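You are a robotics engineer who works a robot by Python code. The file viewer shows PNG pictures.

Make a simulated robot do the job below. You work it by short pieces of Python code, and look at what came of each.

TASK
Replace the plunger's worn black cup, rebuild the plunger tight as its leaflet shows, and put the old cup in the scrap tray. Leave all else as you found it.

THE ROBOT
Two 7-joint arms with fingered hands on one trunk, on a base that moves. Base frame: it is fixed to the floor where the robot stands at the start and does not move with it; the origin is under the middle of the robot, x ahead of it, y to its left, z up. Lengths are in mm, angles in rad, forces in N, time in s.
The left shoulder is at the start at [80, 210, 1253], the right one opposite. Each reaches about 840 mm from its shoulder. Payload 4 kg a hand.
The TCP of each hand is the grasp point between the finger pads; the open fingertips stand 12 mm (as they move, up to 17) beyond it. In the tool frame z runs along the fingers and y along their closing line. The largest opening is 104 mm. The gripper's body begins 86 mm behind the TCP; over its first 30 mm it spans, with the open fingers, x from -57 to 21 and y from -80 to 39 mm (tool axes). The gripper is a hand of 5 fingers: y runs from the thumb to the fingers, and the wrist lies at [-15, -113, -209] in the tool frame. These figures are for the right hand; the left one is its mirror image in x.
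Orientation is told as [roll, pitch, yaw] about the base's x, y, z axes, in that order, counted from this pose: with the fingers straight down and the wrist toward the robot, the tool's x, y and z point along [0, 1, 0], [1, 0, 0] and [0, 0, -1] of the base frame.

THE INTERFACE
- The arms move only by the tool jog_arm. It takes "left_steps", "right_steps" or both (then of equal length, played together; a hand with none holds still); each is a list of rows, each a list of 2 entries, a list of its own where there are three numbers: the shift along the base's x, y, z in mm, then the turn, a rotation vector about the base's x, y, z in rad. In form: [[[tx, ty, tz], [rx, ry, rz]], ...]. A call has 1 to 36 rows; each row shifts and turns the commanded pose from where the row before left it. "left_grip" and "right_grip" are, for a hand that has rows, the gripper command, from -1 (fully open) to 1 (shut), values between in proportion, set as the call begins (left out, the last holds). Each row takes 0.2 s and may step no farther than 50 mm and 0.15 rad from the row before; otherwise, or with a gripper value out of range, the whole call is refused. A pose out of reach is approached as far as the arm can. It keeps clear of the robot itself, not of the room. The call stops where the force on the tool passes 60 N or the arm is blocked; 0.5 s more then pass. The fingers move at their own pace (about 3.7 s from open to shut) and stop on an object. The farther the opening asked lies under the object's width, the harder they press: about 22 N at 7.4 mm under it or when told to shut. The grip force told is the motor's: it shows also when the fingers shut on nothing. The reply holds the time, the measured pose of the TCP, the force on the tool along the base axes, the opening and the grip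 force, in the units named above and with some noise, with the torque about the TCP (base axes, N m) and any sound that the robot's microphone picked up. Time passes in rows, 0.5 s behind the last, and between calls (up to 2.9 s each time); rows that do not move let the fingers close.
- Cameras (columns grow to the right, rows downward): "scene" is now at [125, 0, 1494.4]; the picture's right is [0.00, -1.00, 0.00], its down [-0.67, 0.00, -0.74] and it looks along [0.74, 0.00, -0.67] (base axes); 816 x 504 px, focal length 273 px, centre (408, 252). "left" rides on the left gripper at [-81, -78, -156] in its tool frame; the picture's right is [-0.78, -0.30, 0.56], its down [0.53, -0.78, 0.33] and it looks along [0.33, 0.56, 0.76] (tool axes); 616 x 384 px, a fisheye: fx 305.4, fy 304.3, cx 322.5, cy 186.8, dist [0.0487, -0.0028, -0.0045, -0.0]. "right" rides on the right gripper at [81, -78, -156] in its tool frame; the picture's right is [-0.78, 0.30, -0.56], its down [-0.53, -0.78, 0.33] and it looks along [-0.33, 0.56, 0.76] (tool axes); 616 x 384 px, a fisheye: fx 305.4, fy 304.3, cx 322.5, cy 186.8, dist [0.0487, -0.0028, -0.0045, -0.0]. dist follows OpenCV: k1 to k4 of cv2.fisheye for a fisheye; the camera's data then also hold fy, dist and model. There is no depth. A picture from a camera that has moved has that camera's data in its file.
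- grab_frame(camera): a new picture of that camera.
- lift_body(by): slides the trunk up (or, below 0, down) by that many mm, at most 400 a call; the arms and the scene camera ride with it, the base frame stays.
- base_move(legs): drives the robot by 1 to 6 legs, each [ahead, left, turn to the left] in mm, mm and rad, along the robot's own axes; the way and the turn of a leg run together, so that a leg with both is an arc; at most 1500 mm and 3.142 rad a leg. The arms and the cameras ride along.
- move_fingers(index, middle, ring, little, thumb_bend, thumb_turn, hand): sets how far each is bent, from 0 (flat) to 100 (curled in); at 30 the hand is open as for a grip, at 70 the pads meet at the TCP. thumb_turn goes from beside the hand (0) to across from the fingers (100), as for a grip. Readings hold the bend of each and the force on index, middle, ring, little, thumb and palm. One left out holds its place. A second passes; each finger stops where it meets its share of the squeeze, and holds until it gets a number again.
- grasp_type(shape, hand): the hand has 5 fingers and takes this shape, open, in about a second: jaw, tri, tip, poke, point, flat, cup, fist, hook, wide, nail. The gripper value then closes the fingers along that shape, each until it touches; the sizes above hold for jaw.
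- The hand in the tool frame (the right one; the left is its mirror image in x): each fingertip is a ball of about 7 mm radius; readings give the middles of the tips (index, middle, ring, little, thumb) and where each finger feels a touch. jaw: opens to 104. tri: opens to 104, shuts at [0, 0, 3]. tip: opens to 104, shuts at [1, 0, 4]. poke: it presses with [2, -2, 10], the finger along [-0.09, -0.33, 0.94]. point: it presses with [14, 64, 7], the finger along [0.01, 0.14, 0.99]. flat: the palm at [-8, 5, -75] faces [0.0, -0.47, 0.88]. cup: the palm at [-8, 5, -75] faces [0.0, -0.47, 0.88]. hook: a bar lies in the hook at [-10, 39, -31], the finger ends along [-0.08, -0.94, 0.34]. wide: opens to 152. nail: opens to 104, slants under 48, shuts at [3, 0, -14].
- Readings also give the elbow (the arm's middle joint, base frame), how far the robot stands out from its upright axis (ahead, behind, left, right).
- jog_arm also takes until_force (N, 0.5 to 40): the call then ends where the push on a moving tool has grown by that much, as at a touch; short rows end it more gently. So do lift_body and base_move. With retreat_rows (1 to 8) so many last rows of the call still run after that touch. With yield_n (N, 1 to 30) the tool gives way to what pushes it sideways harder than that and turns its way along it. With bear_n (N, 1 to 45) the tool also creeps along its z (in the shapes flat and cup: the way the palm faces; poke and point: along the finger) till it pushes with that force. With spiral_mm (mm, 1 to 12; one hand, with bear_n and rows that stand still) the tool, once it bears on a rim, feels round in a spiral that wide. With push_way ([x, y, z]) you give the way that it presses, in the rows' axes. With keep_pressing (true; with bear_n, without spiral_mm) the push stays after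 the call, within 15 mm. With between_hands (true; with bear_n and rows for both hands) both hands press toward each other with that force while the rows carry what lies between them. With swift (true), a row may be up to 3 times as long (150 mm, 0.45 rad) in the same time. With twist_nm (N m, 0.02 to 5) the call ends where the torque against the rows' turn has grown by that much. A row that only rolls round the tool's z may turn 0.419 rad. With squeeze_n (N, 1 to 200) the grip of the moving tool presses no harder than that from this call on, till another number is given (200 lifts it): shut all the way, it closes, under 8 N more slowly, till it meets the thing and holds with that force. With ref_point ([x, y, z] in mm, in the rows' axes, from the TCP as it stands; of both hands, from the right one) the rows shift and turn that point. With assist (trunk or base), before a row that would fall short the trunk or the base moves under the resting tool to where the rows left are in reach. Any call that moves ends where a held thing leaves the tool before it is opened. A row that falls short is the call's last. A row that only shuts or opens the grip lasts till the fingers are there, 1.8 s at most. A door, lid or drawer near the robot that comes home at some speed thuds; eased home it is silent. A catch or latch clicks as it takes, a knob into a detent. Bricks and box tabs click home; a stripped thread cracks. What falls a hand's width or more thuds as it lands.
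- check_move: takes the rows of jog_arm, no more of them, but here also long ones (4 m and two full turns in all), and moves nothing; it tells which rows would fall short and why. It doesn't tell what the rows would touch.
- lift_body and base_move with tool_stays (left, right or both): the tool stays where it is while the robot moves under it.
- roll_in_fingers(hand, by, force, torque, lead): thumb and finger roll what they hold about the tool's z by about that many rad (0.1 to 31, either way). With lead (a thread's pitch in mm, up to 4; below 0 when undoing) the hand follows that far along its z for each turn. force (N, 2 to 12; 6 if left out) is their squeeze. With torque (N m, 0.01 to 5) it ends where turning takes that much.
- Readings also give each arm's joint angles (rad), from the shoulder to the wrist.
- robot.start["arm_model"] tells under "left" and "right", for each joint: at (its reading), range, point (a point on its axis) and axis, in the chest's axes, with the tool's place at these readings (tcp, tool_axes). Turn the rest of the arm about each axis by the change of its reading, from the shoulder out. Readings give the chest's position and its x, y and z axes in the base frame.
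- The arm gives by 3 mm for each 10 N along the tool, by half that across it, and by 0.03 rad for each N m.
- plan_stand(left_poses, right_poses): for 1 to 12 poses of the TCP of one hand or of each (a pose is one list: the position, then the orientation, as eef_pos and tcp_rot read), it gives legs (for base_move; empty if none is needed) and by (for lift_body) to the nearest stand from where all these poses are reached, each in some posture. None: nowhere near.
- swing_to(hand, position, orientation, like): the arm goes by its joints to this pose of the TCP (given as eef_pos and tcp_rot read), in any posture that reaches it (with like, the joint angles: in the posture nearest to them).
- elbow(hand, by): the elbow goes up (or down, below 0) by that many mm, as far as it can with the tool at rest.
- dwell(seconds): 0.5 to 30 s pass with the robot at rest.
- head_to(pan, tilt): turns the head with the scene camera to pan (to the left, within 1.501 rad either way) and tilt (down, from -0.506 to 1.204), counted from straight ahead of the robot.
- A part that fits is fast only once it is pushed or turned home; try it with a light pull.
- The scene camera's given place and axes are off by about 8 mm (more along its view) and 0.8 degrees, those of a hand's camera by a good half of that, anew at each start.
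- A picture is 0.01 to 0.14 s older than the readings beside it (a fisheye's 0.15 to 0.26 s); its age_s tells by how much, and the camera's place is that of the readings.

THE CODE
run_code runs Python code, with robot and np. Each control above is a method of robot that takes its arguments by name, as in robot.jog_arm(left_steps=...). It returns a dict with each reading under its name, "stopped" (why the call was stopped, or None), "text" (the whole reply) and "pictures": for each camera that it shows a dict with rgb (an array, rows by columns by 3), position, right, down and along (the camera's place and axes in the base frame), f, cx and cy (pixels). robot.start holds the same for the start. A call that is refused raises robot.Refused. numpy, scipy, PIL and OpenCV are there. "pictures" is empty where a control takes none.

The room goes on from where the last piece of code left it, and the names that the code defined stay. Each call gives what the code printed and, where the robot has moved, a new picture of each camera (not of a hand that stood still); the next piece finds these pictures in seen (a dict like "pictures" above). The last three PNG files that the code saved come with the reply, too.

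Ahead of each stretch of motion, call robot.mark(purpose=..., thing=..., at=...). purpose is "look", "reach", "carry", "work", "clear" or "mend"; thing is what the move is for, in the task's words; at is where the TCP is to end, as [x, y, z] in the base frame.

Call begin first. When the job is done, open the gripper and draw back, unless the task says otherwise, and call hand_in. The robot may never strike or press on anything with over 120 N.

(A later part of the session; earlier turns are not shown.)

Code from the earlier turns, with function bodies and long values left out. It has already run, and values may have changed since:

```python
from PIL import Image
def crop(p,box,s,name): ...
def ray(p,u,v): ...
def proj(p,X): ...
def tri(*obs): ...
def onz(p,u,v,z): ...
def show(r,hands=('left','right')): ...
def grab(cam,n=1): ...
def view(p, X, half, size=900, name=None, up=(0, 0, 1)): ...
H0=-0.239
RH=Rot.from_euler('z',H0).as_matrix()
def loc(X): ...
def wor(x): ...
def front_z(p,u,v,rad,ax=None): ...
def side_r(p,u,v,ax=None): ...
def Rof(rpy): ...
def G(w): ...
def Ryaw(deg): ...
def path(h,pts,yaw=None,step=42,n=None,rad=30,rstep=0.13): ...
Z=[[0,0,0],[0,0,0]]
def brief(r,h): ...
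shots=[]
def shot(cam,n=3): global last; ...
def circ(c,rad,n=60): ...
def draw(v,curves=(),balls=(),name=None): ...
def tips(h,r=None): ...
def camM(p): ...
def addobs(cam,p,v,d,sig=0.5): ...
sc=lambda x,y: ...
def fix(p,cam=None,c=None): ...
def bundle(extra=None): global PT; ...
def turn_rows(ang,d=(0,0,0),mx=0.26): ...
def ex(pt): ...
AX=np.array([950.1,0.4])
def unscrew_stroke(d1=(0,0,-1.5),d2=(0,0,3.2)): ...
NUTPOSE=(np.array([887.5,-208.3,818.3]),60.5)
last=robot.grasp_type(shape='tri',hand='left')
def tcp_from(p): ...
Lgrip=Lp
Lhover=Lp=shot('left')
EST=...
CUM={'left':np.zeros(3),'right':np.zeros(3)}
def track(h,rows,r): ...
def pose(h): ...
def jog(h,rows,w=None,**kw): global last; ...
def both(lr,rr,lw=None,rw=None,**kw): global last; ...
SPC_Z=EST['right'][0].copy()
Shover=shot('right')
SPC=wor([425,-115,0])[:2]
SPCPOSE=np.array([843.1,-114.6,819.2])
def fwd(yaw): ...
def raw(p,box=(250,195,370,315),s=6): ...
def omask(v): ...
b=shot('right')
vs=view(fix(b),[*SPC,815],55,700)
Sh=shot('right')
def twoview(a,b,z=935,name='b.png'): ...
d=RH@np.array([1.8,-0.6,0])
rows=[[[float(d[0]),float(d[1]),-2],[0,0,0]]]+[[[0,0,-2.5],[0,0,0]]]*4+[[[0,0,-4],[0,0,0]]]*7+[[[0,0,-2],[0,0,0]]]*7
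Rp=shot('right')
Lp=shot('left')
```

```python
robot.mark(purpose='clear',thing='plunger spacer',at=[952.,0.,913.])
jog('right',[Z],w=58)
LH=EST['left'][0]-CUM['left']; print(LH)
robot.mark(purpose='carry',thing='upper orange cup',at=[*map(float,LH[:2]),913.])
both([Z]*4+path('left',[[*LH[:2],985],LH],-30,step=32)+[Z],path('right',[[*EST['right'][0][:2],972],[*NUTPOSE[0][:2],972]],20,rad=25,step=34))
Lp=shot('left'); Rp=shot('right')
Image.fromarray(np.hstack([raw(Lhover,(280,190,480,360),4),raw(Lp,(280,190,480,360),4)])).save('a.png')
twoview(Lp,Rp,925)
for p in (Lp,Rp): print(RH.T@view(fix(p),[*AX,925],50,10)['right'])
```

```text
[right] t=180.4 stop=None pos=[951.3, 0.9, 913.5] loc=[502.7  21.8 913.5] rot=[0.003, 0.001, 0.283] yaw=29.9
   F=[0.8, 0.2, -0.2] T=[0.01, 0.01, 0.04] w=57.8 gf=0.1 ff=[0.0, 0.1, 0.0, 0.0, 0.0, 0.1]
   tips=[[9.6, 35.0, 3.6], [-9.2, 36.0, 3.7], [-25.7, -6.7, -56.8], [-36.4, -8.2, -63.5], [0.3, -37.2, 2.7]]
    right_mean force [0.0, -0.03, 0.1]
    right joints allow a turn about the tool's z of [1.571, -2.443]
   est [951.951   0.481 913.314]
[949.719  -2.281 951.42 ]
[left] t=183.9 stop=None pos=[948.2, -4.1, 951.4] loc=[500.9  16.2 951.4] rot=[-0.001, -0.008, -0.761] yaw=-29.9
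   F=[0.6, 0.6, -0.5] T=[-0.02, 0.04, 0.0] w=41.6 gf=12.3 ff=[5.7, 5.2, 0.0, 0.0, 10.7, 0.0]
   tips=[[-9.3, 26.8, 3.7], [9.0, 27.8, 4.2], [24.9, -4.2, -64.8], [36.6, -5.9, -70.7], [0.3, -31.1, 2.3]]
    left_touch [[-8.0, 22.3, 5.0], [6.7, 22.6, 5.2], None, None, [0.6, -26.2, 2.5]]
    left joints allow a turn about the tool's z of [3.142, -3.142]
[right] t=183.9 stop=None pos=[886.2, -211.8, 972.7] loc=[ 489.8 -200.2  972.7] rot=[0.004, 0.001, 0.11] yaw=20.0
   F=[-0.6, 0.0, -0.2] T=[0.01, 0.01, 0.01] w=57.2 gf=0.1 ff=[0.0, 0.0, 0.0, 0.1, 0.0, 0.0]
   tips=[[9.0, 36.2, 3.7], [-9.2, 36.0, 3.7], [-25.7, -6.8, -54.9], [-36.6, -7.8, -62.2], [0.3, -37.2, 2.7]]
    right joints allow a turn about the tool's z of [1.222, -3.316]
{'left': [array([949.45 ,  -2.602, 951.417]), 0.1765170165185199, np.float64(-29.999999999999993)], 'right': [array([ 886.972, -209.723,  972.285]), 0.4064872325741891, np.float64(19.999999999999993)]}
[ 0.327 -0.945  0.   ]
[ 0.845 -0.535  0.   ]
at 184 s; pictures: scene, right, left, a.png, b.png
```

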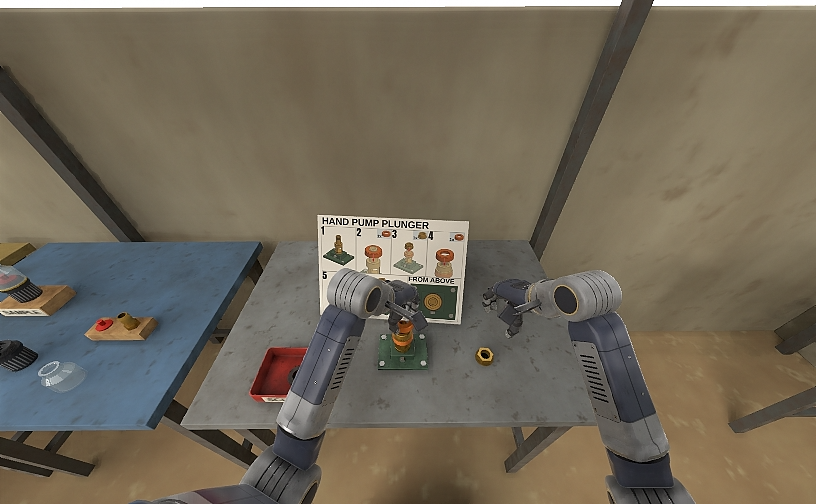

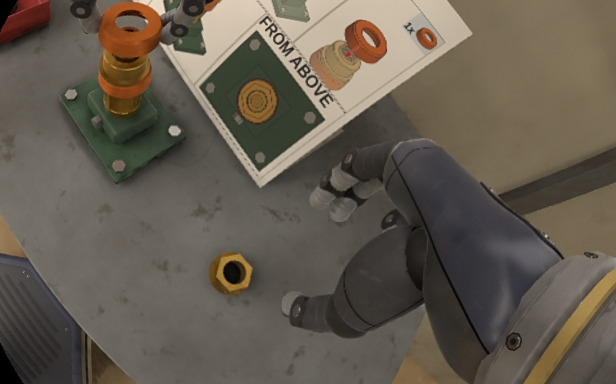

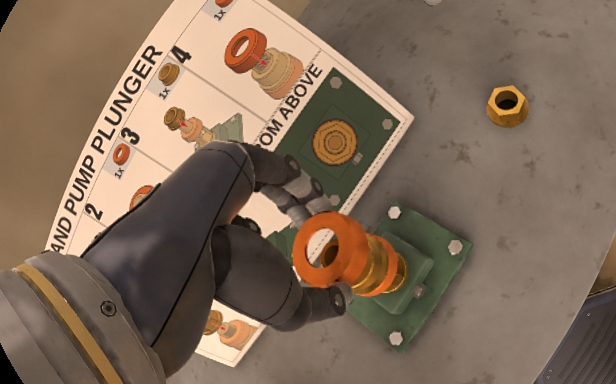

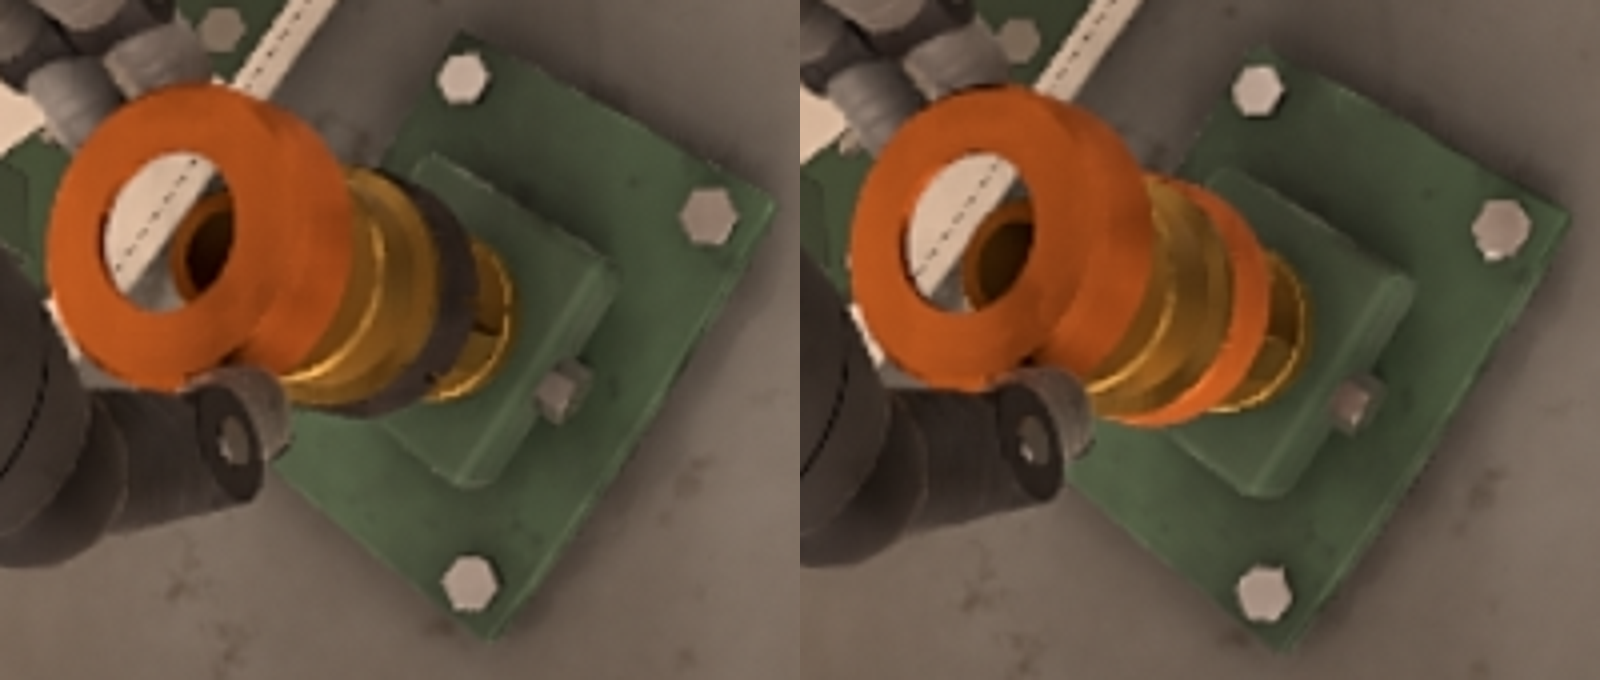

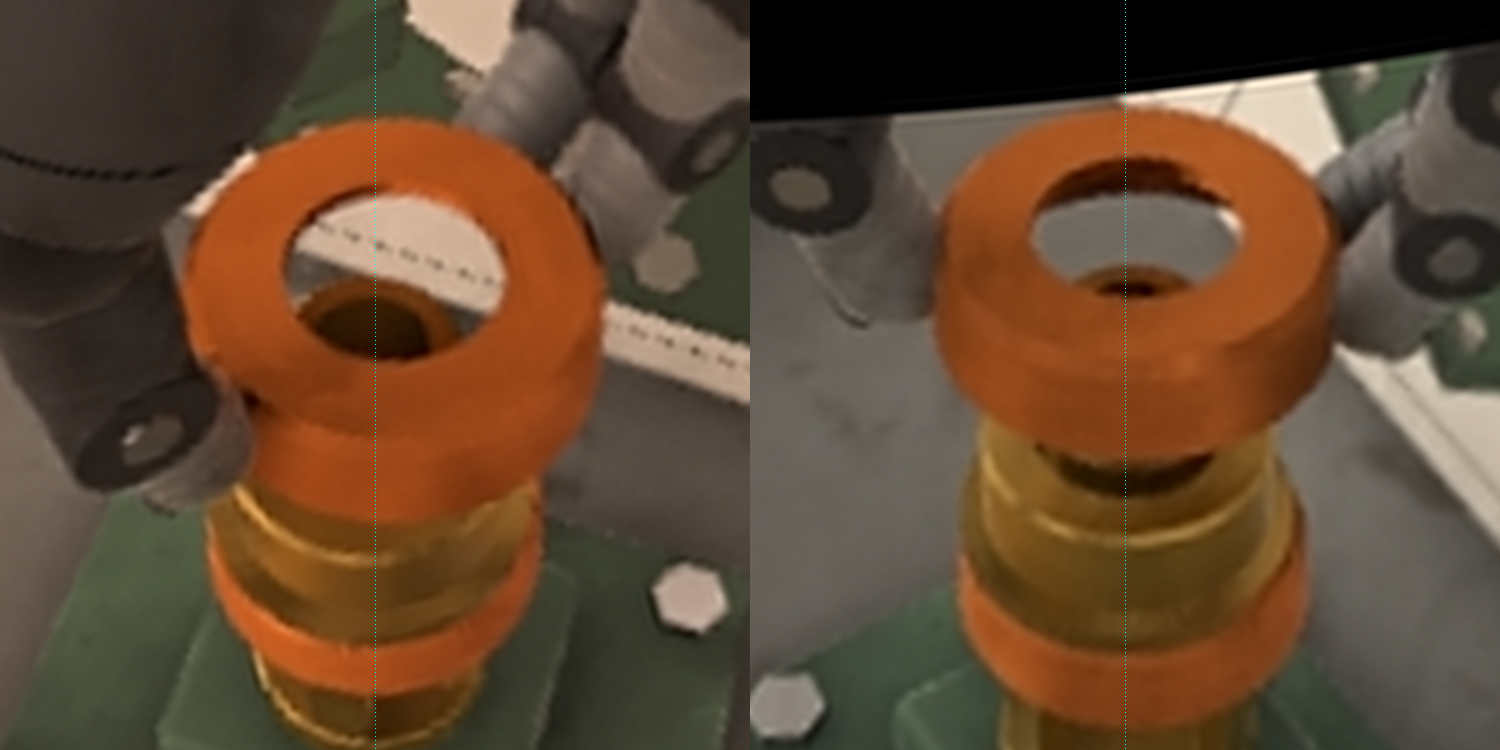

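```python
d=RH@np.array([0.9,3.0,0])
rows=[[[float(d[0]/2),float(d[1]/2),-4],[0,0,0]]]*2+[[[0,0,-4],[0,0,0]]]*1+[[[0,0,-2.5],[0,0,0]]]*10+[[[0,0,-2],[0,0,0]]]*5
jog('left',rows,until_force=5)
Rp=shot('right'); Lp=shot('left'); twoview(Lp,Rp,905,'a.png')
Image.fromarray(np.hstack([raw(Lgrip,(280,190,480,360),4),raw(Lp,(280,190,480,360),4)])).save('b.png')
```

```text
[left] t=187.9 stop=stopped in row 17 (left hand): the force on the tool changed by as much as was asked; the commanded pose now lies on the row's line, as far along as the tool got pos=[950.8, -1.0, 914.4] loc=[502.7  19.9 914.4] rot=[-0.001, -0.008, -0.761] yaw=-29.9
   F=[0.8, 0.6, 1.3] T=[0.02, 0.0, 0.01] w=41.5 gf=11.9 ff=[5.8, 5.8, 0.0, 0.0, 11.6, 0.0]
   tips=[[-9.3, 26.8, 3.7], [9.0, 27.8, 4.2], [24.9, -4.2, -64.8], [36.6, -5.9, -70.7], [0.3, -31.1, 2.3]]
    left_touch [[-6.6, 22.7, 5.4], [6.6, 22.3, 4.8], None, None, [-0.1, -25.6, 3.5]]
    left joints allow a turn about the tool's z of [2.967, -3.142]
    stopped in row 17 (left hand) the force on the tool changed by as much as was asked; the commanded pose now lies on the row's line, as far along as the tool got
   est [950.8  -1.  914.4]
at 188 s; pictures: scene, left, a.png, b.png
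```

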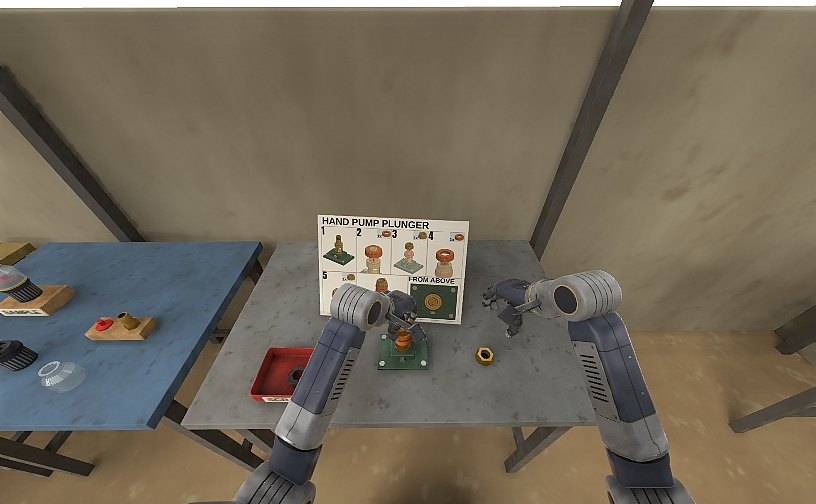

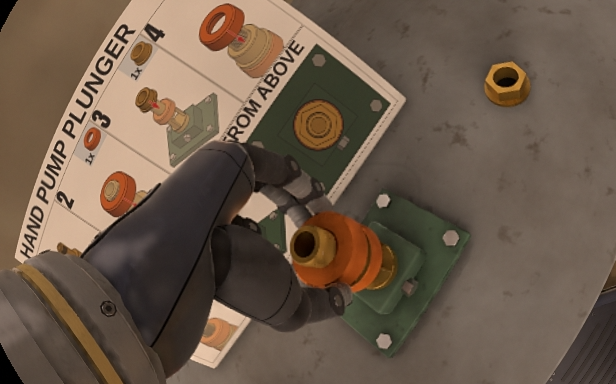

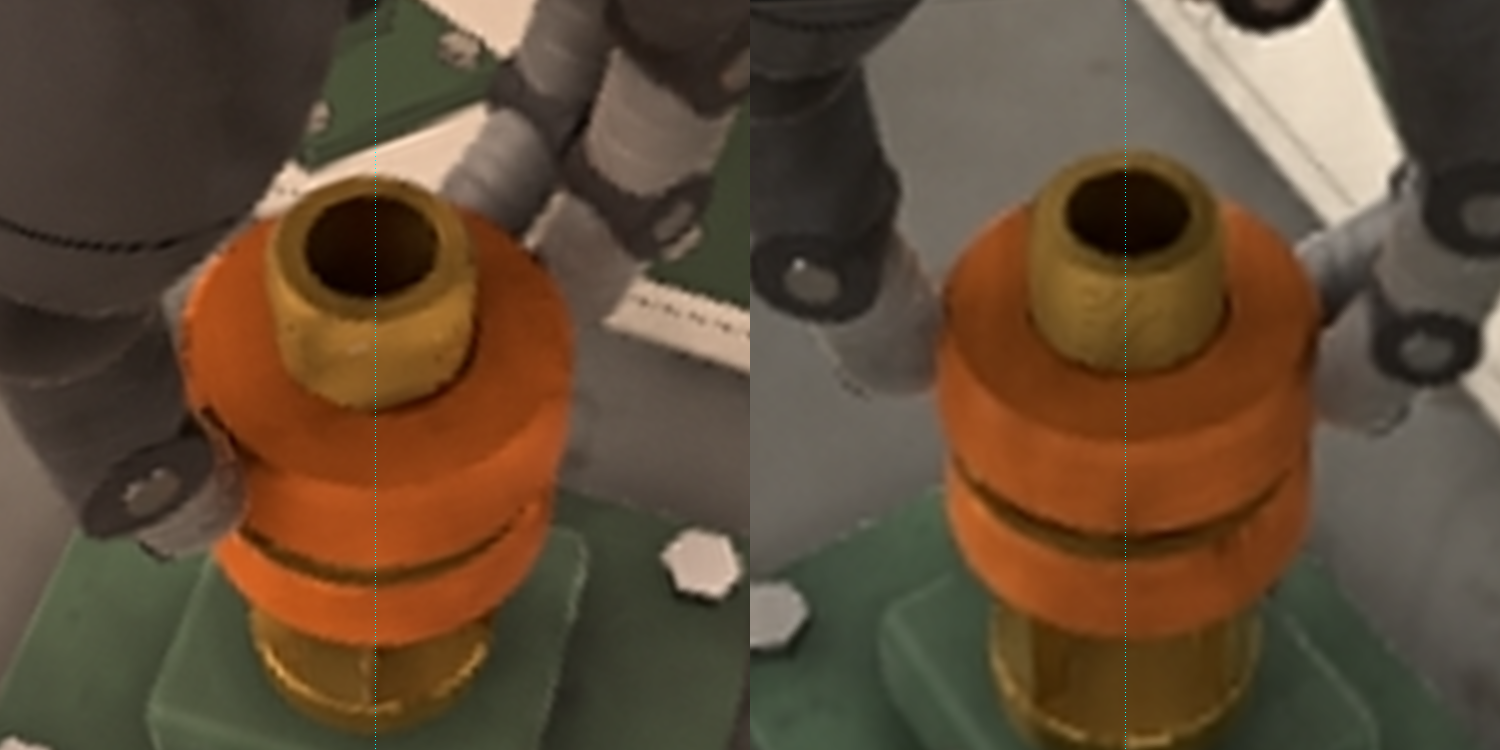

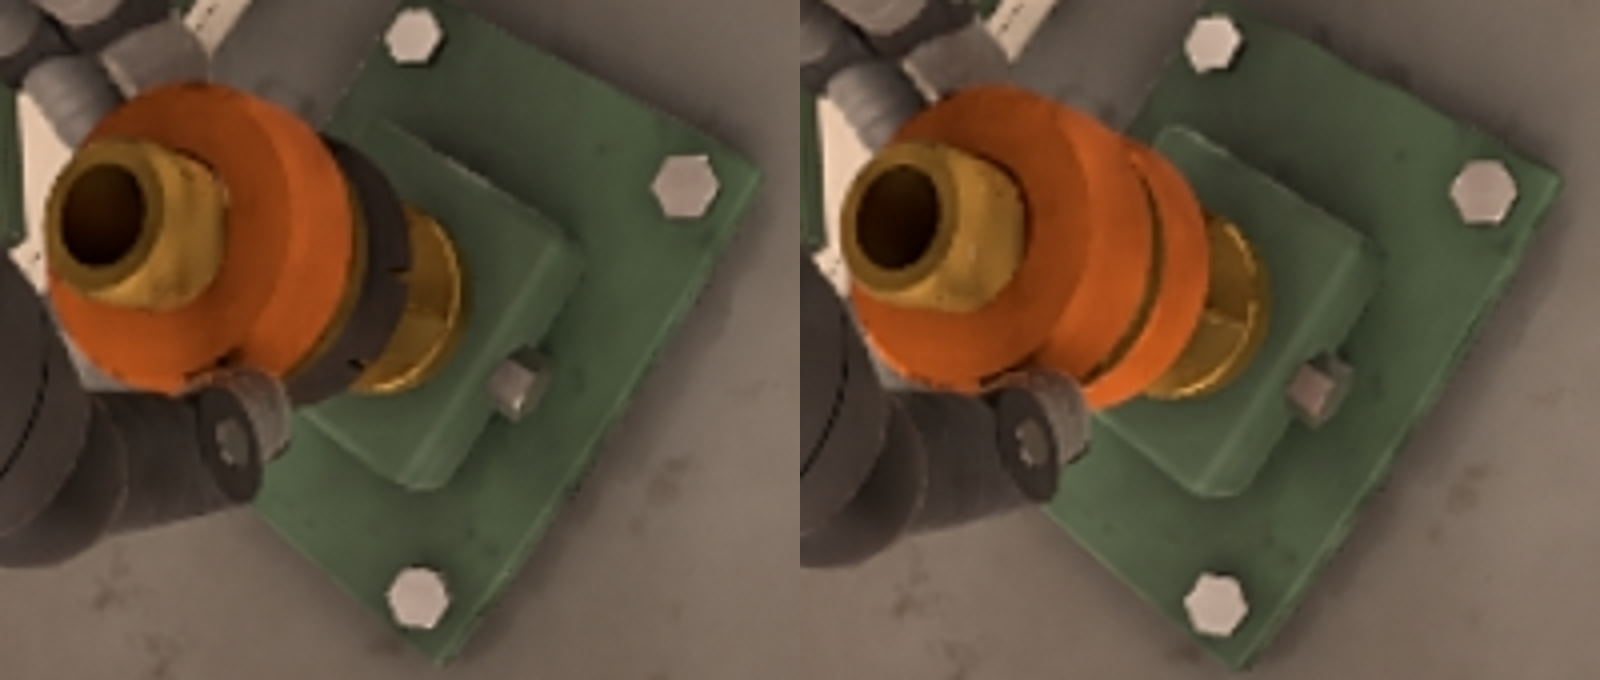

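```python
print(onz(fix(Rp),234,271.5,819),onz(fix(Lp),507,76,819))
robot.mark(purpose='clear',thing='upper orange cup',at=[*map(float,wor([495,255,990]))])
jog('left',[Z],w=68)
robot.mark(purpose='reach',thing='plunger nut',at=[887.5,-208.3,817.8])
both(path('left',[[*EST['left'][0][:2],975],wor([495,255,990])],-15,rad=25,step=40),path('right',[[887.3,-208.3,817.8]],60.5,n=11)+[Z])
b=shot('right'); Lp=shot('left'); vs=view(fix(b),[*NUTPOSE[0][:2],815],55,700)
Image.fromarray(np.hstack([draw(vs,[circ([*(tcp_from(b)[:2]-fwd(60)*1),819],12.8)],tips('right')),view(fix(Lp),[*AX,905],55,700)['rgb']])).save('a.png')
```

```text
[ 887.1 -205.3  819. ] [ 883.4 -209.1  819. ]
[left] t=189.4 stop=None pos=[951.6, -2.8, 913.3] loc=[503.9  18.3 913.3] rot=[-0.001, -0.008, -0.761] yaw=-29.9
   F=[-0.1, -0.4, -0.6] T=[-0.02, -0.02, 0.0] w=69.4 gf=0.0 ff=[0.0, 0.0, 0.0, 0.1, 0.0, 0.0]
   tips=[[-8.8, 41.0, 3.8], [9.3, 40.8, 3.9], [25.1, -6.2, -56.8], [36.9, -9.3, -62.8], [1.5, -42.3, 3.1]]
    left_mean force [0.38, 0.38, 0.51]
    left joints allow a turn about the tool's z of [2.967, -3.142]
   est [951.228  -1.963 913.812]
[left] t=192.0 stop=None pos=[999.6, 233.5, 987.9] loc=[494.6 259.3 987.9] rot=[-0.003, -0.009, -0.498] yaw=-14.8
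   F=[-0.7, 0.5, -0.3] T=[-0.01, 0.0, -0.03] w=69.4 gf=0.0 ff=[0.0, 0.1, 0.1, 0.0, 0.0, 0.0]
   tips=[[-8.8, 41.0, 3.8], [9.3, 40.8, 3.9], [25.4, -6.4, -54.8], [36.4, -8.7, -61.7], [-0.1, -41.9, 3.1]]
    left joints allow a turn about the tool's z of [3.142, -3.84]
[right] t=192.0 stop=None pos=[886.6, -209.3, 817.8] loc=[ 489.6 -197.7  817.8] rot=[0.004, 0.002, 0.816] yaw=60.4
   F=[-0.7, -0.2, -0.1] T=[0.01, 0.03, 0.0] w=57.2 gf=0.1 ff=[0.1, 0.0, 0.1, 0.1, 0.0, 0.0]
   tips=[[9.0, 36.2, 3.7], [-9.2, 36.0, 3.7], [-25.7, -6.8, -54.9], [-36.6, -7.8, -62.2], [0.3, -37.2, 2.7]]
    right joints allow a turn about the tool's z of [4.189, -2.269]
{'left': [array([999.242, 230.989, 989.146]), 0.4064872325741891, np.float64(-15.000000000000007)], 'right': [array([ 887.109, -208.572,  817.8  ]), 0.2723092477943519, np.float64(60.50000000000001)]}
at 192 s; pictures: scene, right, left, a.png
```

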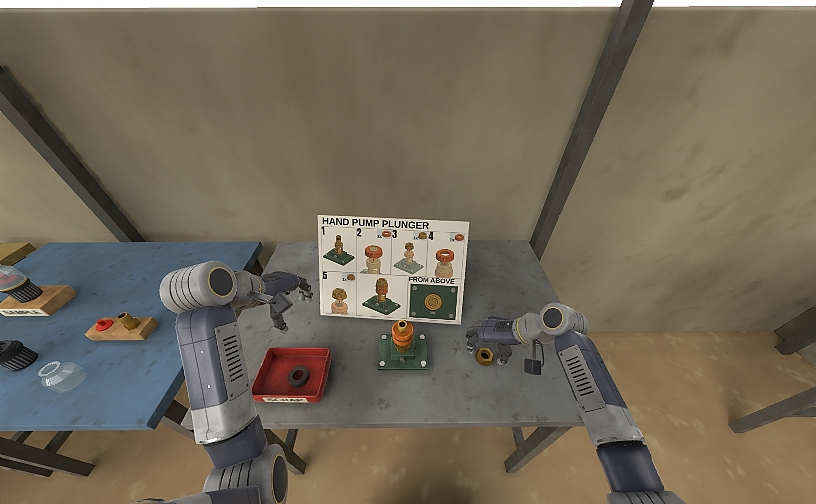

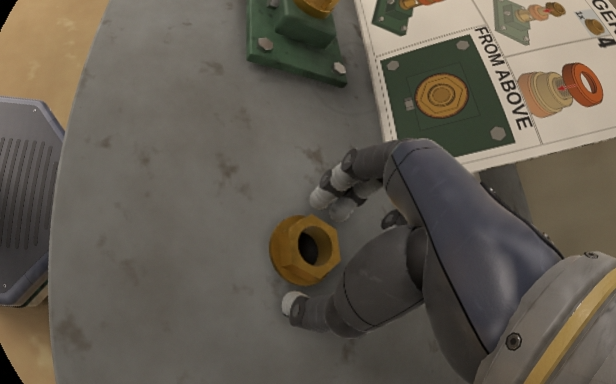

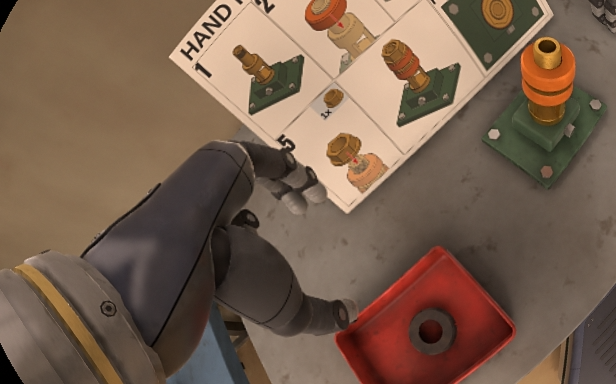

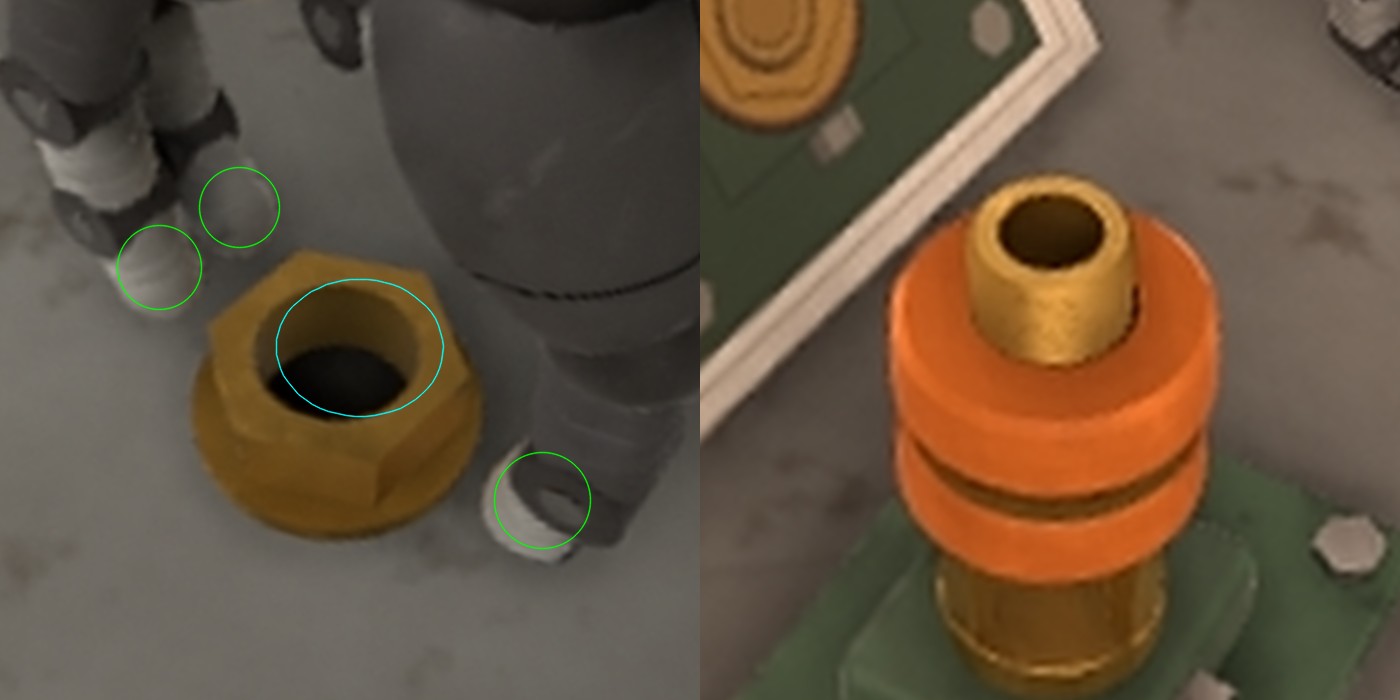

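```python
d=(onz(vs,337,351,819)-onz(vs,356,348,819)); print(d)
jog('right',[[[float(d[0]),float(d[1]),0],[0,0,0]]]+[Z]*7,w=0,squeeze_n=200)
assert 23<last['right_grip_width']<36
Kgrip=shot('right')
robot.mark(purpose='carry',thing='plunger nut',at=[949.2,0.6,940.])
rows=path('right',[[*EST['right'][0][:2],900],wor([497,-70,978]),[949.2,0.6,978],[949.2,0.6,958]],165,rad=50,step=36,rstep=0.14)
c=robot.check_move(right_steps=rows)['text']; print(c); assert c.startswith('every')
jog('right',rows+[Z])
Kh=shot('right'); Lp=shot('left'); twoview(Kh,Lp,925)
Kref=[p for p in shots if p['cam']=='right' and abs(p['read']['time_s']-98.7)<0.2][0]
Image.fromarray(np.hstack([raw(Kref,(160,190,360,350),4),raw(Kh,(160,190,360,350),4)])).save('a.png')
for p in (Kh,Lp): print(RH.T@view(fix(p),[*AX,925],50,10)['right'])
```

```text
[-0.5  2.9  0. ]
[right] t=194.1 stop=None pos=[885.8, -208.0, 817.2] loc=[ 488.5 -196.6  817.2] rot=[0.004, 0.002, 0.814] yaw=60.3
   F=[-0.2, 0.3, 0.3] T=[0.0, 0.04, 0.02] w=27.2 gf=22.1 ff=[10.6, 10.3, 0.0, 0.0, 20.8, 0.0]
   tips=[[9.0, 19.7, 3.9], [-8.5, 19.9, 3.9], [-24.8, -7.8, -61.1], [-35.8, -7.1, -67.4], [-0.5, -24.9, 2.8]]
    right_mean force [0.29, 0.09, -0.07]
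    right_touch [[9.6, 15.7, 3.8], [-9.3, 15.7, 3.9], None, None, [-0.4, -19.6, 3.1]]
    right joints allow a turn about the tool's z of [4.189, -2.269]
   est [ 886.369 -206.363  817.622]
every row is in reach
right fingertips at the last pose, as now bent (base frame): [[928.0, 3.0, 953.0], [936.0, 18.0, 953.0], [968.0, 20.0, 1018.0], [973.0, 29.0, 1024.0], [971.0, -11.0, 954.0]]
[right] t=198.2 stop=None pos=[948.3, 1.2, 955.4] loc=[499.7  21.4 955.4] rot=[0.007, -0.002, 2.637] yaw=164.8
   F=[-0.3, 0.1, -0.9] T=[-0.02, -0.03, -0.01] w=27.1 gf=22.4 ff=[10.7, 11.0, 0.0, 0.0, 21.5, 0.1]
   tips=[[9.0, 19.7, 3.9], [-8.5, 19.9, 3.9], [-25.3, -5.4, -64.8], [-36.6, -6.1, -69.7], [-0.5, -24.9, 2.8]]
    right_touch [[8.9, 16.2, 4.1], [-9.2, 16.3, 4.1], None, None, [-0.8, -20.3, 2.6]]
    right joints allow a turn about the tool's z of [3.491, -0.175]
   est [948.922   0.785 957.197]
[0.885 0.466 0.   ]
[-0.852 -0.523  0.   ]
at 198 s; pictures: scene, right, b.png, a.png
```

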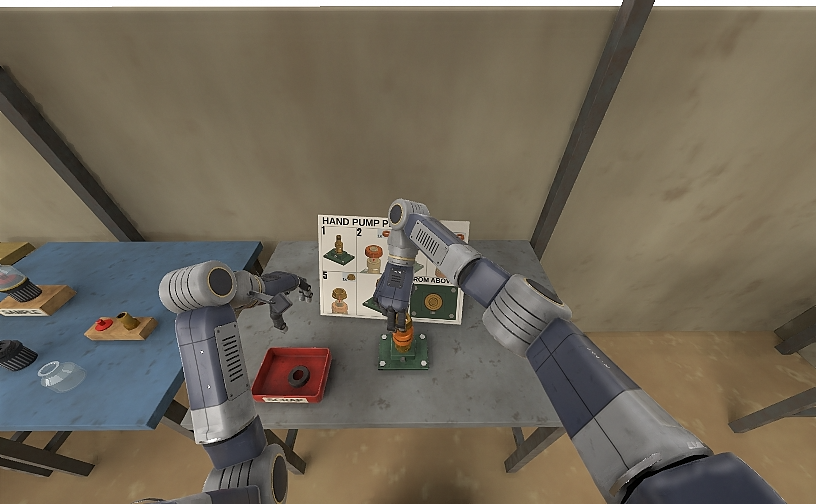

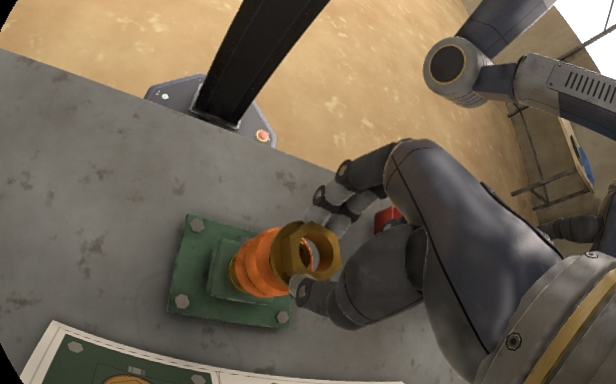

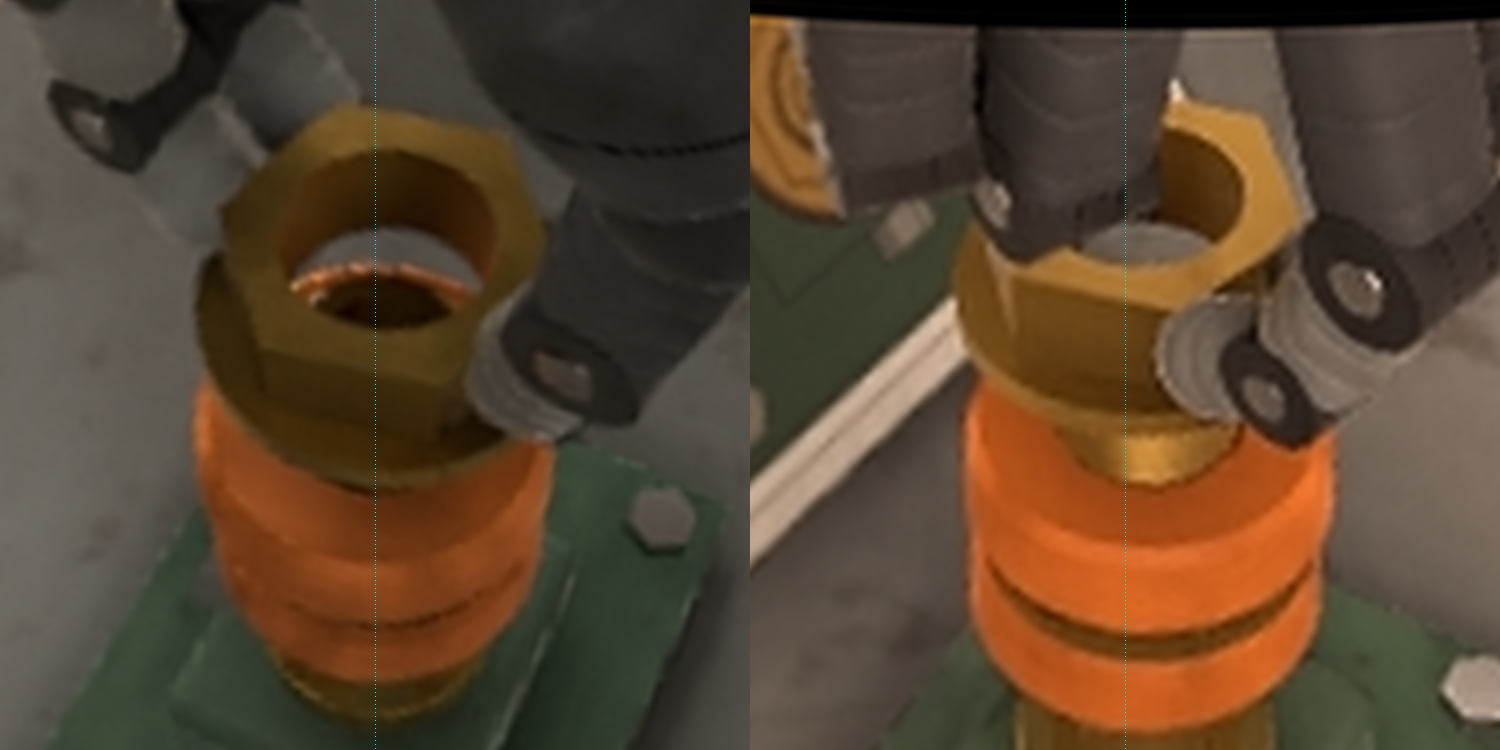

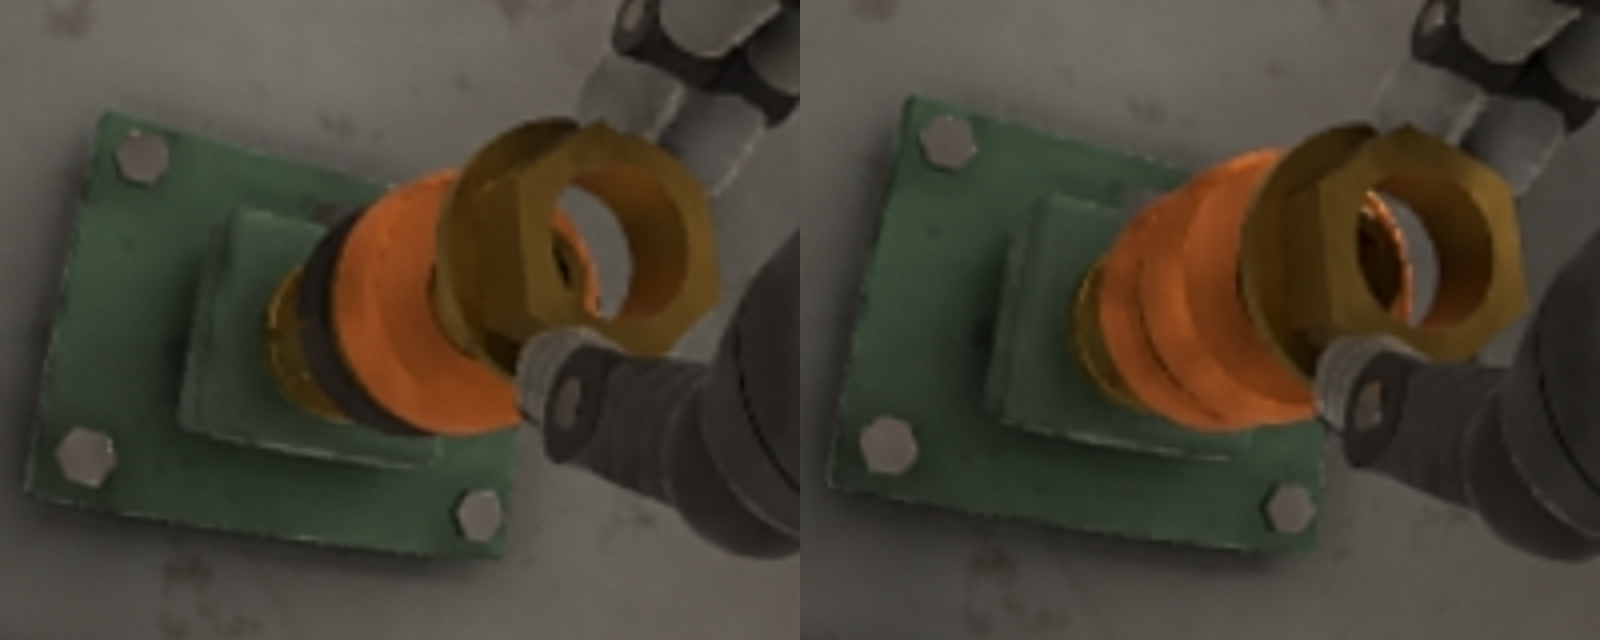

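```python
d=RH@np.array([-0.9,-0.4,0])
rows=[[[float(d[0]),float(d[1]),-2],[0,0,0]]]+[[[0,0,-2],[0,0,0]]]*5+[[[0,0,-1.5],[0,0,0]]]*7
jog('right',rows,until_force=5)
Rp=shot('right'); Lp=shot('left'); twoview(Rp,Lp,920,'a.png')
```

```text
[right] t=201.2 stop=stopped in row 13 (right hand): the force on the tool changed by as much as was asked; the commanded pose now lies on the row's line, as far along as the tool got pos=[949.2, 2.3, 940.1] loc=[500.4  22.7 940.1] rot=[0.005, 0.001, 2.638] yaw=164.8
   F=[-0.6, 0.2, -0.4] T=[0.02, -0.02, 0.02] w=27.1 gf=22.1 ff=[10.6, 11.4, 0.0, 0.0, 22.1, 0.1]
   tips=[[9.0, 19.7, 3.9], [-8.5, 19.9, 3.9], [-25.3, -5.4, -64.8], [-36.6, -6.1, -69.7], [-0.5, -24.9, 2.8]]
    right_touch [[9.9, 16.6, 4.4], [-8.5, 16.2, 4.2], None, None, [0.2, -20.2, 2.7]]
    right joints allow a turn about the tool's z of [3.665, -0.349]
    stopped in row 13 (right hand) the force on the tool changed by as much as was asked; the commanded pose now lies on the row's line, as far along as the tool got
   est [949.2   2.3 940.1]
at 201 s; pictures: scene, right, a.png
```

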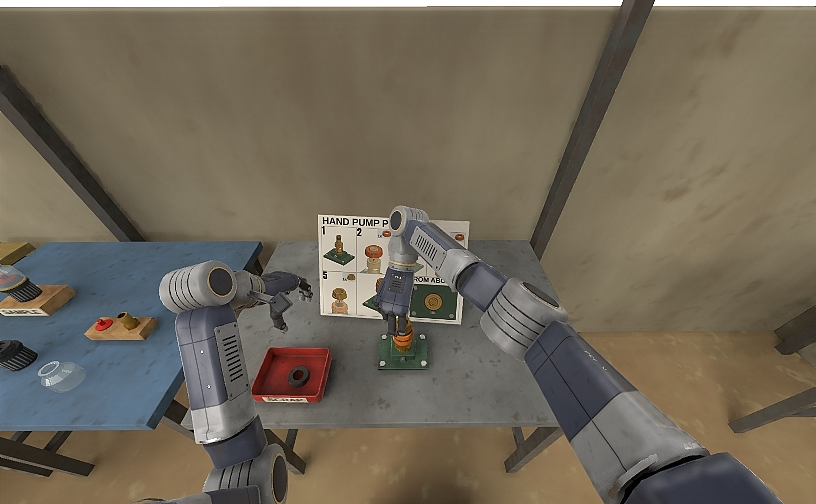

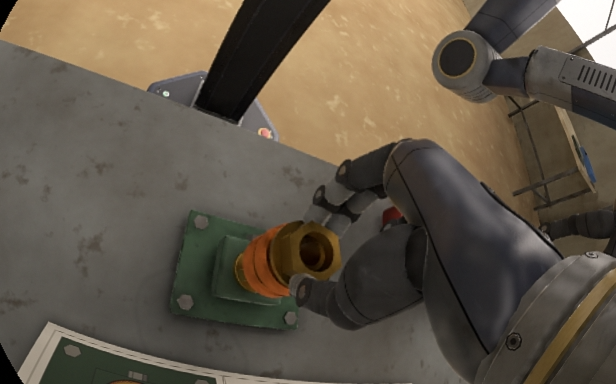

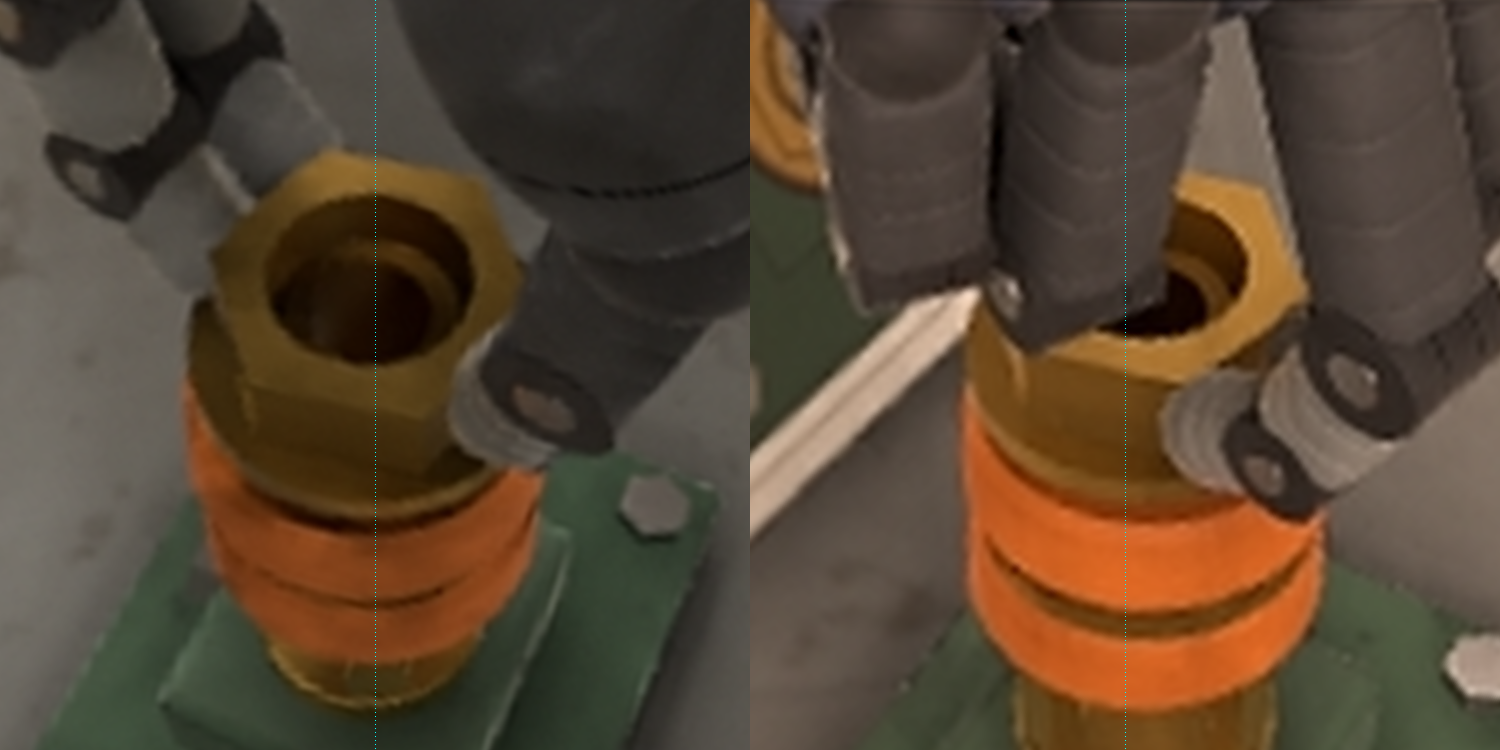

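```python
robot.mark(purpose='work',thing='plunger nut',at=[950.3,0.3,932.])
jog('right',turn_rows(-np.pi,(2.2,-1.2,-0.8),0.24)+[Z,Z],bear_n=4,twist_nm=0.4)
Rp=shot('right'); Lp=shot('left'); twoview(Rp,Lp,920,'a.png'); done=180
```

```text
[right] t=204.8 stop=None pos=[952.0, -0.7, 938.6] loc=[503.8  20.4 938.6] rot=[0.006, 0.0, -0.502] yaw=-15.1
   F=[0.9, -0.9, 3.8] T=[-0.08, -0.06, 0.05] w=27.5 gf=22.1 ff=[10.0, 12.1, 0.1, 0.0, 21.6, 0.0]
   tips=[[9.6, 20.9, 3.9], [-8.4, 22.0, 3.4], [-25.3, -5.4, -64.8], [-36.6, -6.1, -69.7], [0.5, -24.2, 3.2]]
    right_mean force [-0.36, -0.56, 3.44]
    right_touch [[8.6, 17.0, 3.3], [-8.7, 17.0, 4.4], None, None, [-0.5, -19.0, 3.1]]
    right joints allow a turn about the tool's z of [2.094, -3.491]
   est [951.721   0.137 938.926]
at 205 s; pictures: scene, right, a.png
```

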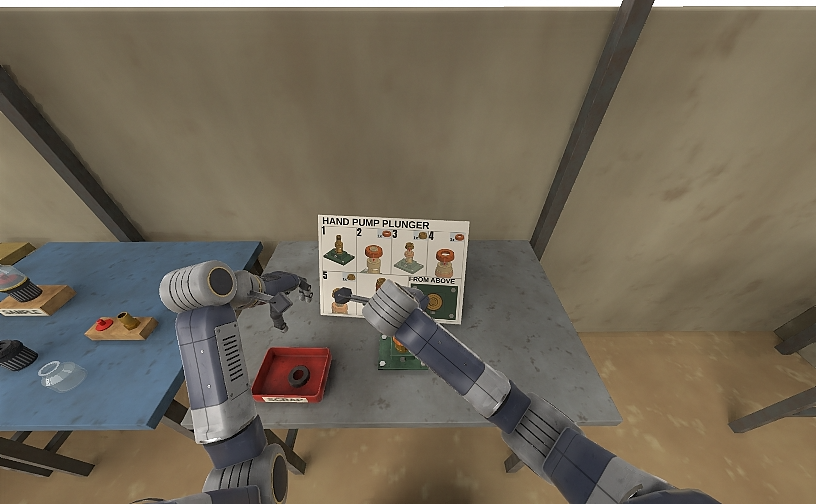

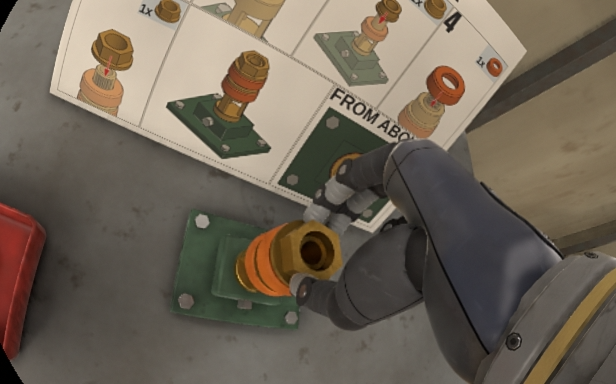

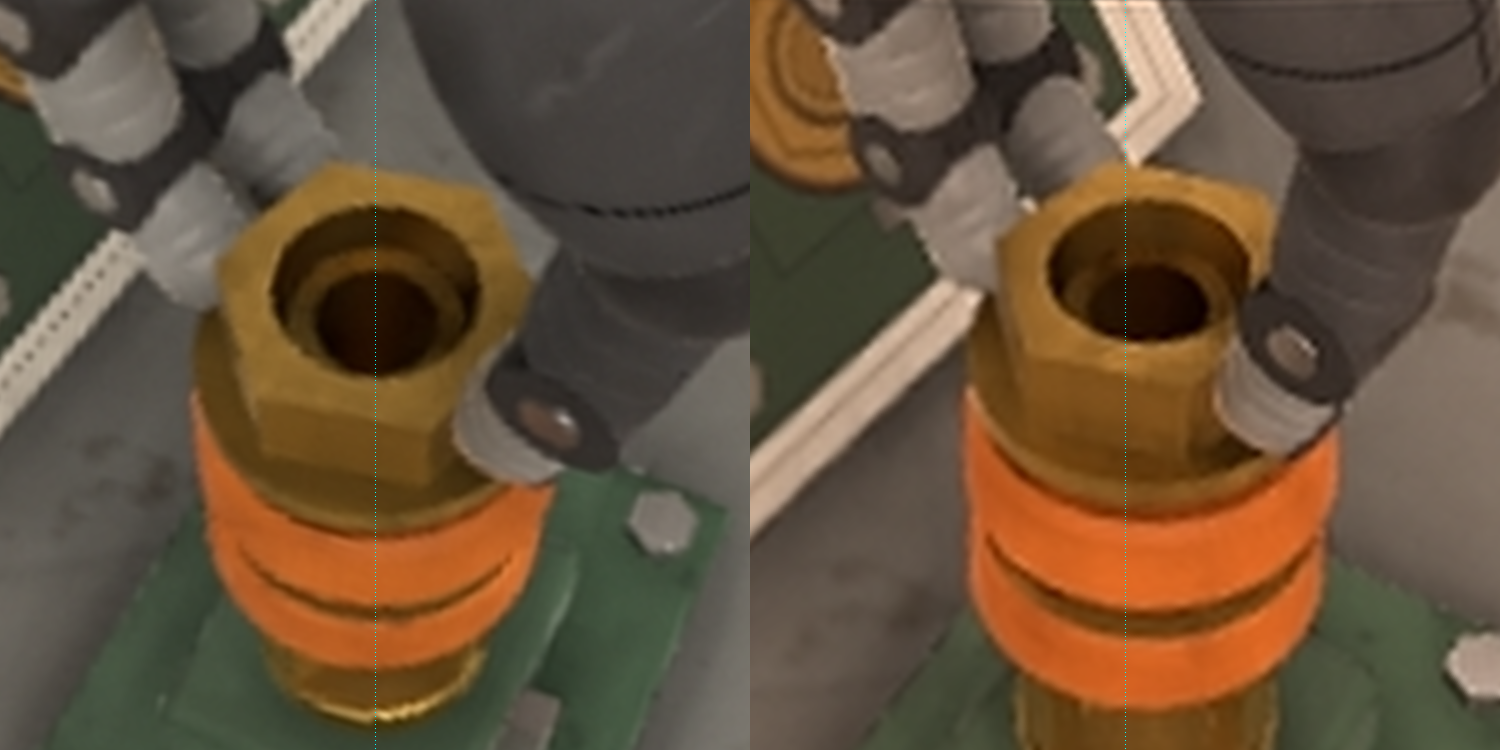

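```python
import io,contextlib
hist=[view(fix(shots[-3]),[*AX,920],32,400)['rgb'],view(fix(Lp),[*AX,920],32,400)['rgb']]; Lfix=fix(Lp)
def lview():
    q=dict(Lfix); q['rgb']=shot('left')['rgb']; return view(q,[*AX,920],32,400)['rgb']
def short(tag): print(tag,last['stopped'],last['right_eef_pos'],round(np.degrees(last['right_tcp_rot'][2]-H0),1),'F',last.get('right_mean force'),'T',last['right_torque'],'w',last['right_grip_width'],[l for l in last['text'].split('\n') if 'sound' in l or 'heard' in l])
def rewind(ang=np.pi):
    with contextlib.redirect_stdout(io.StringIO()):
        jog('right',[Z],w=54)
        cur=(np.array(last['right_eef_pos'])+EST['right'][0])/2
        d=np.array([949.2,0.8,max(940.4-done/180,932.5)])-cur
        jog('right',turn_rows(ang,d,0.33))
        jog('right',[Z],w=0)
    short('grip')
def screw_stroke(tw=0.4):
    global done
    rewind()
    with contextlib.redirect_stdout(io.StringIO()):
        jog('right',turn_rows(-np.pi,(1.6,-1.0,-1.0),0.28)+[Z],bear_n=3,twist_nm=tw)
    done+=180; short(f'turned {done}'); hist.append(lview())
for i in range(2):
    screw_stroke()
    if last['stopped']: break
Image.fromarray(np.hstack(hist[-4:])).save('a.png')
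```

```text
grip None [949.4, -0.7, 936.1] 165.0 F [0.43, -0.07, 0.22] T [0.04, -0.01, -0.04] w 29.4 []
turned 360 None [949.7, -0.6, 937.1] -14.9 F None T [0.0, 0.01, 0.06] w 28.9 []
grip None [949.0, 3.2, 935.7] 164.6 F [-0.39, 0.52, 0.48] T [0.07, 0.06, -0.02] w 27.2 []
turned 540 None [951.3, -1.1, 934.5] -15.1 F None T [-0.05, -0.15, 0.04] w 26.9 []
at 224 s; pictures: scene, right, a.png
```

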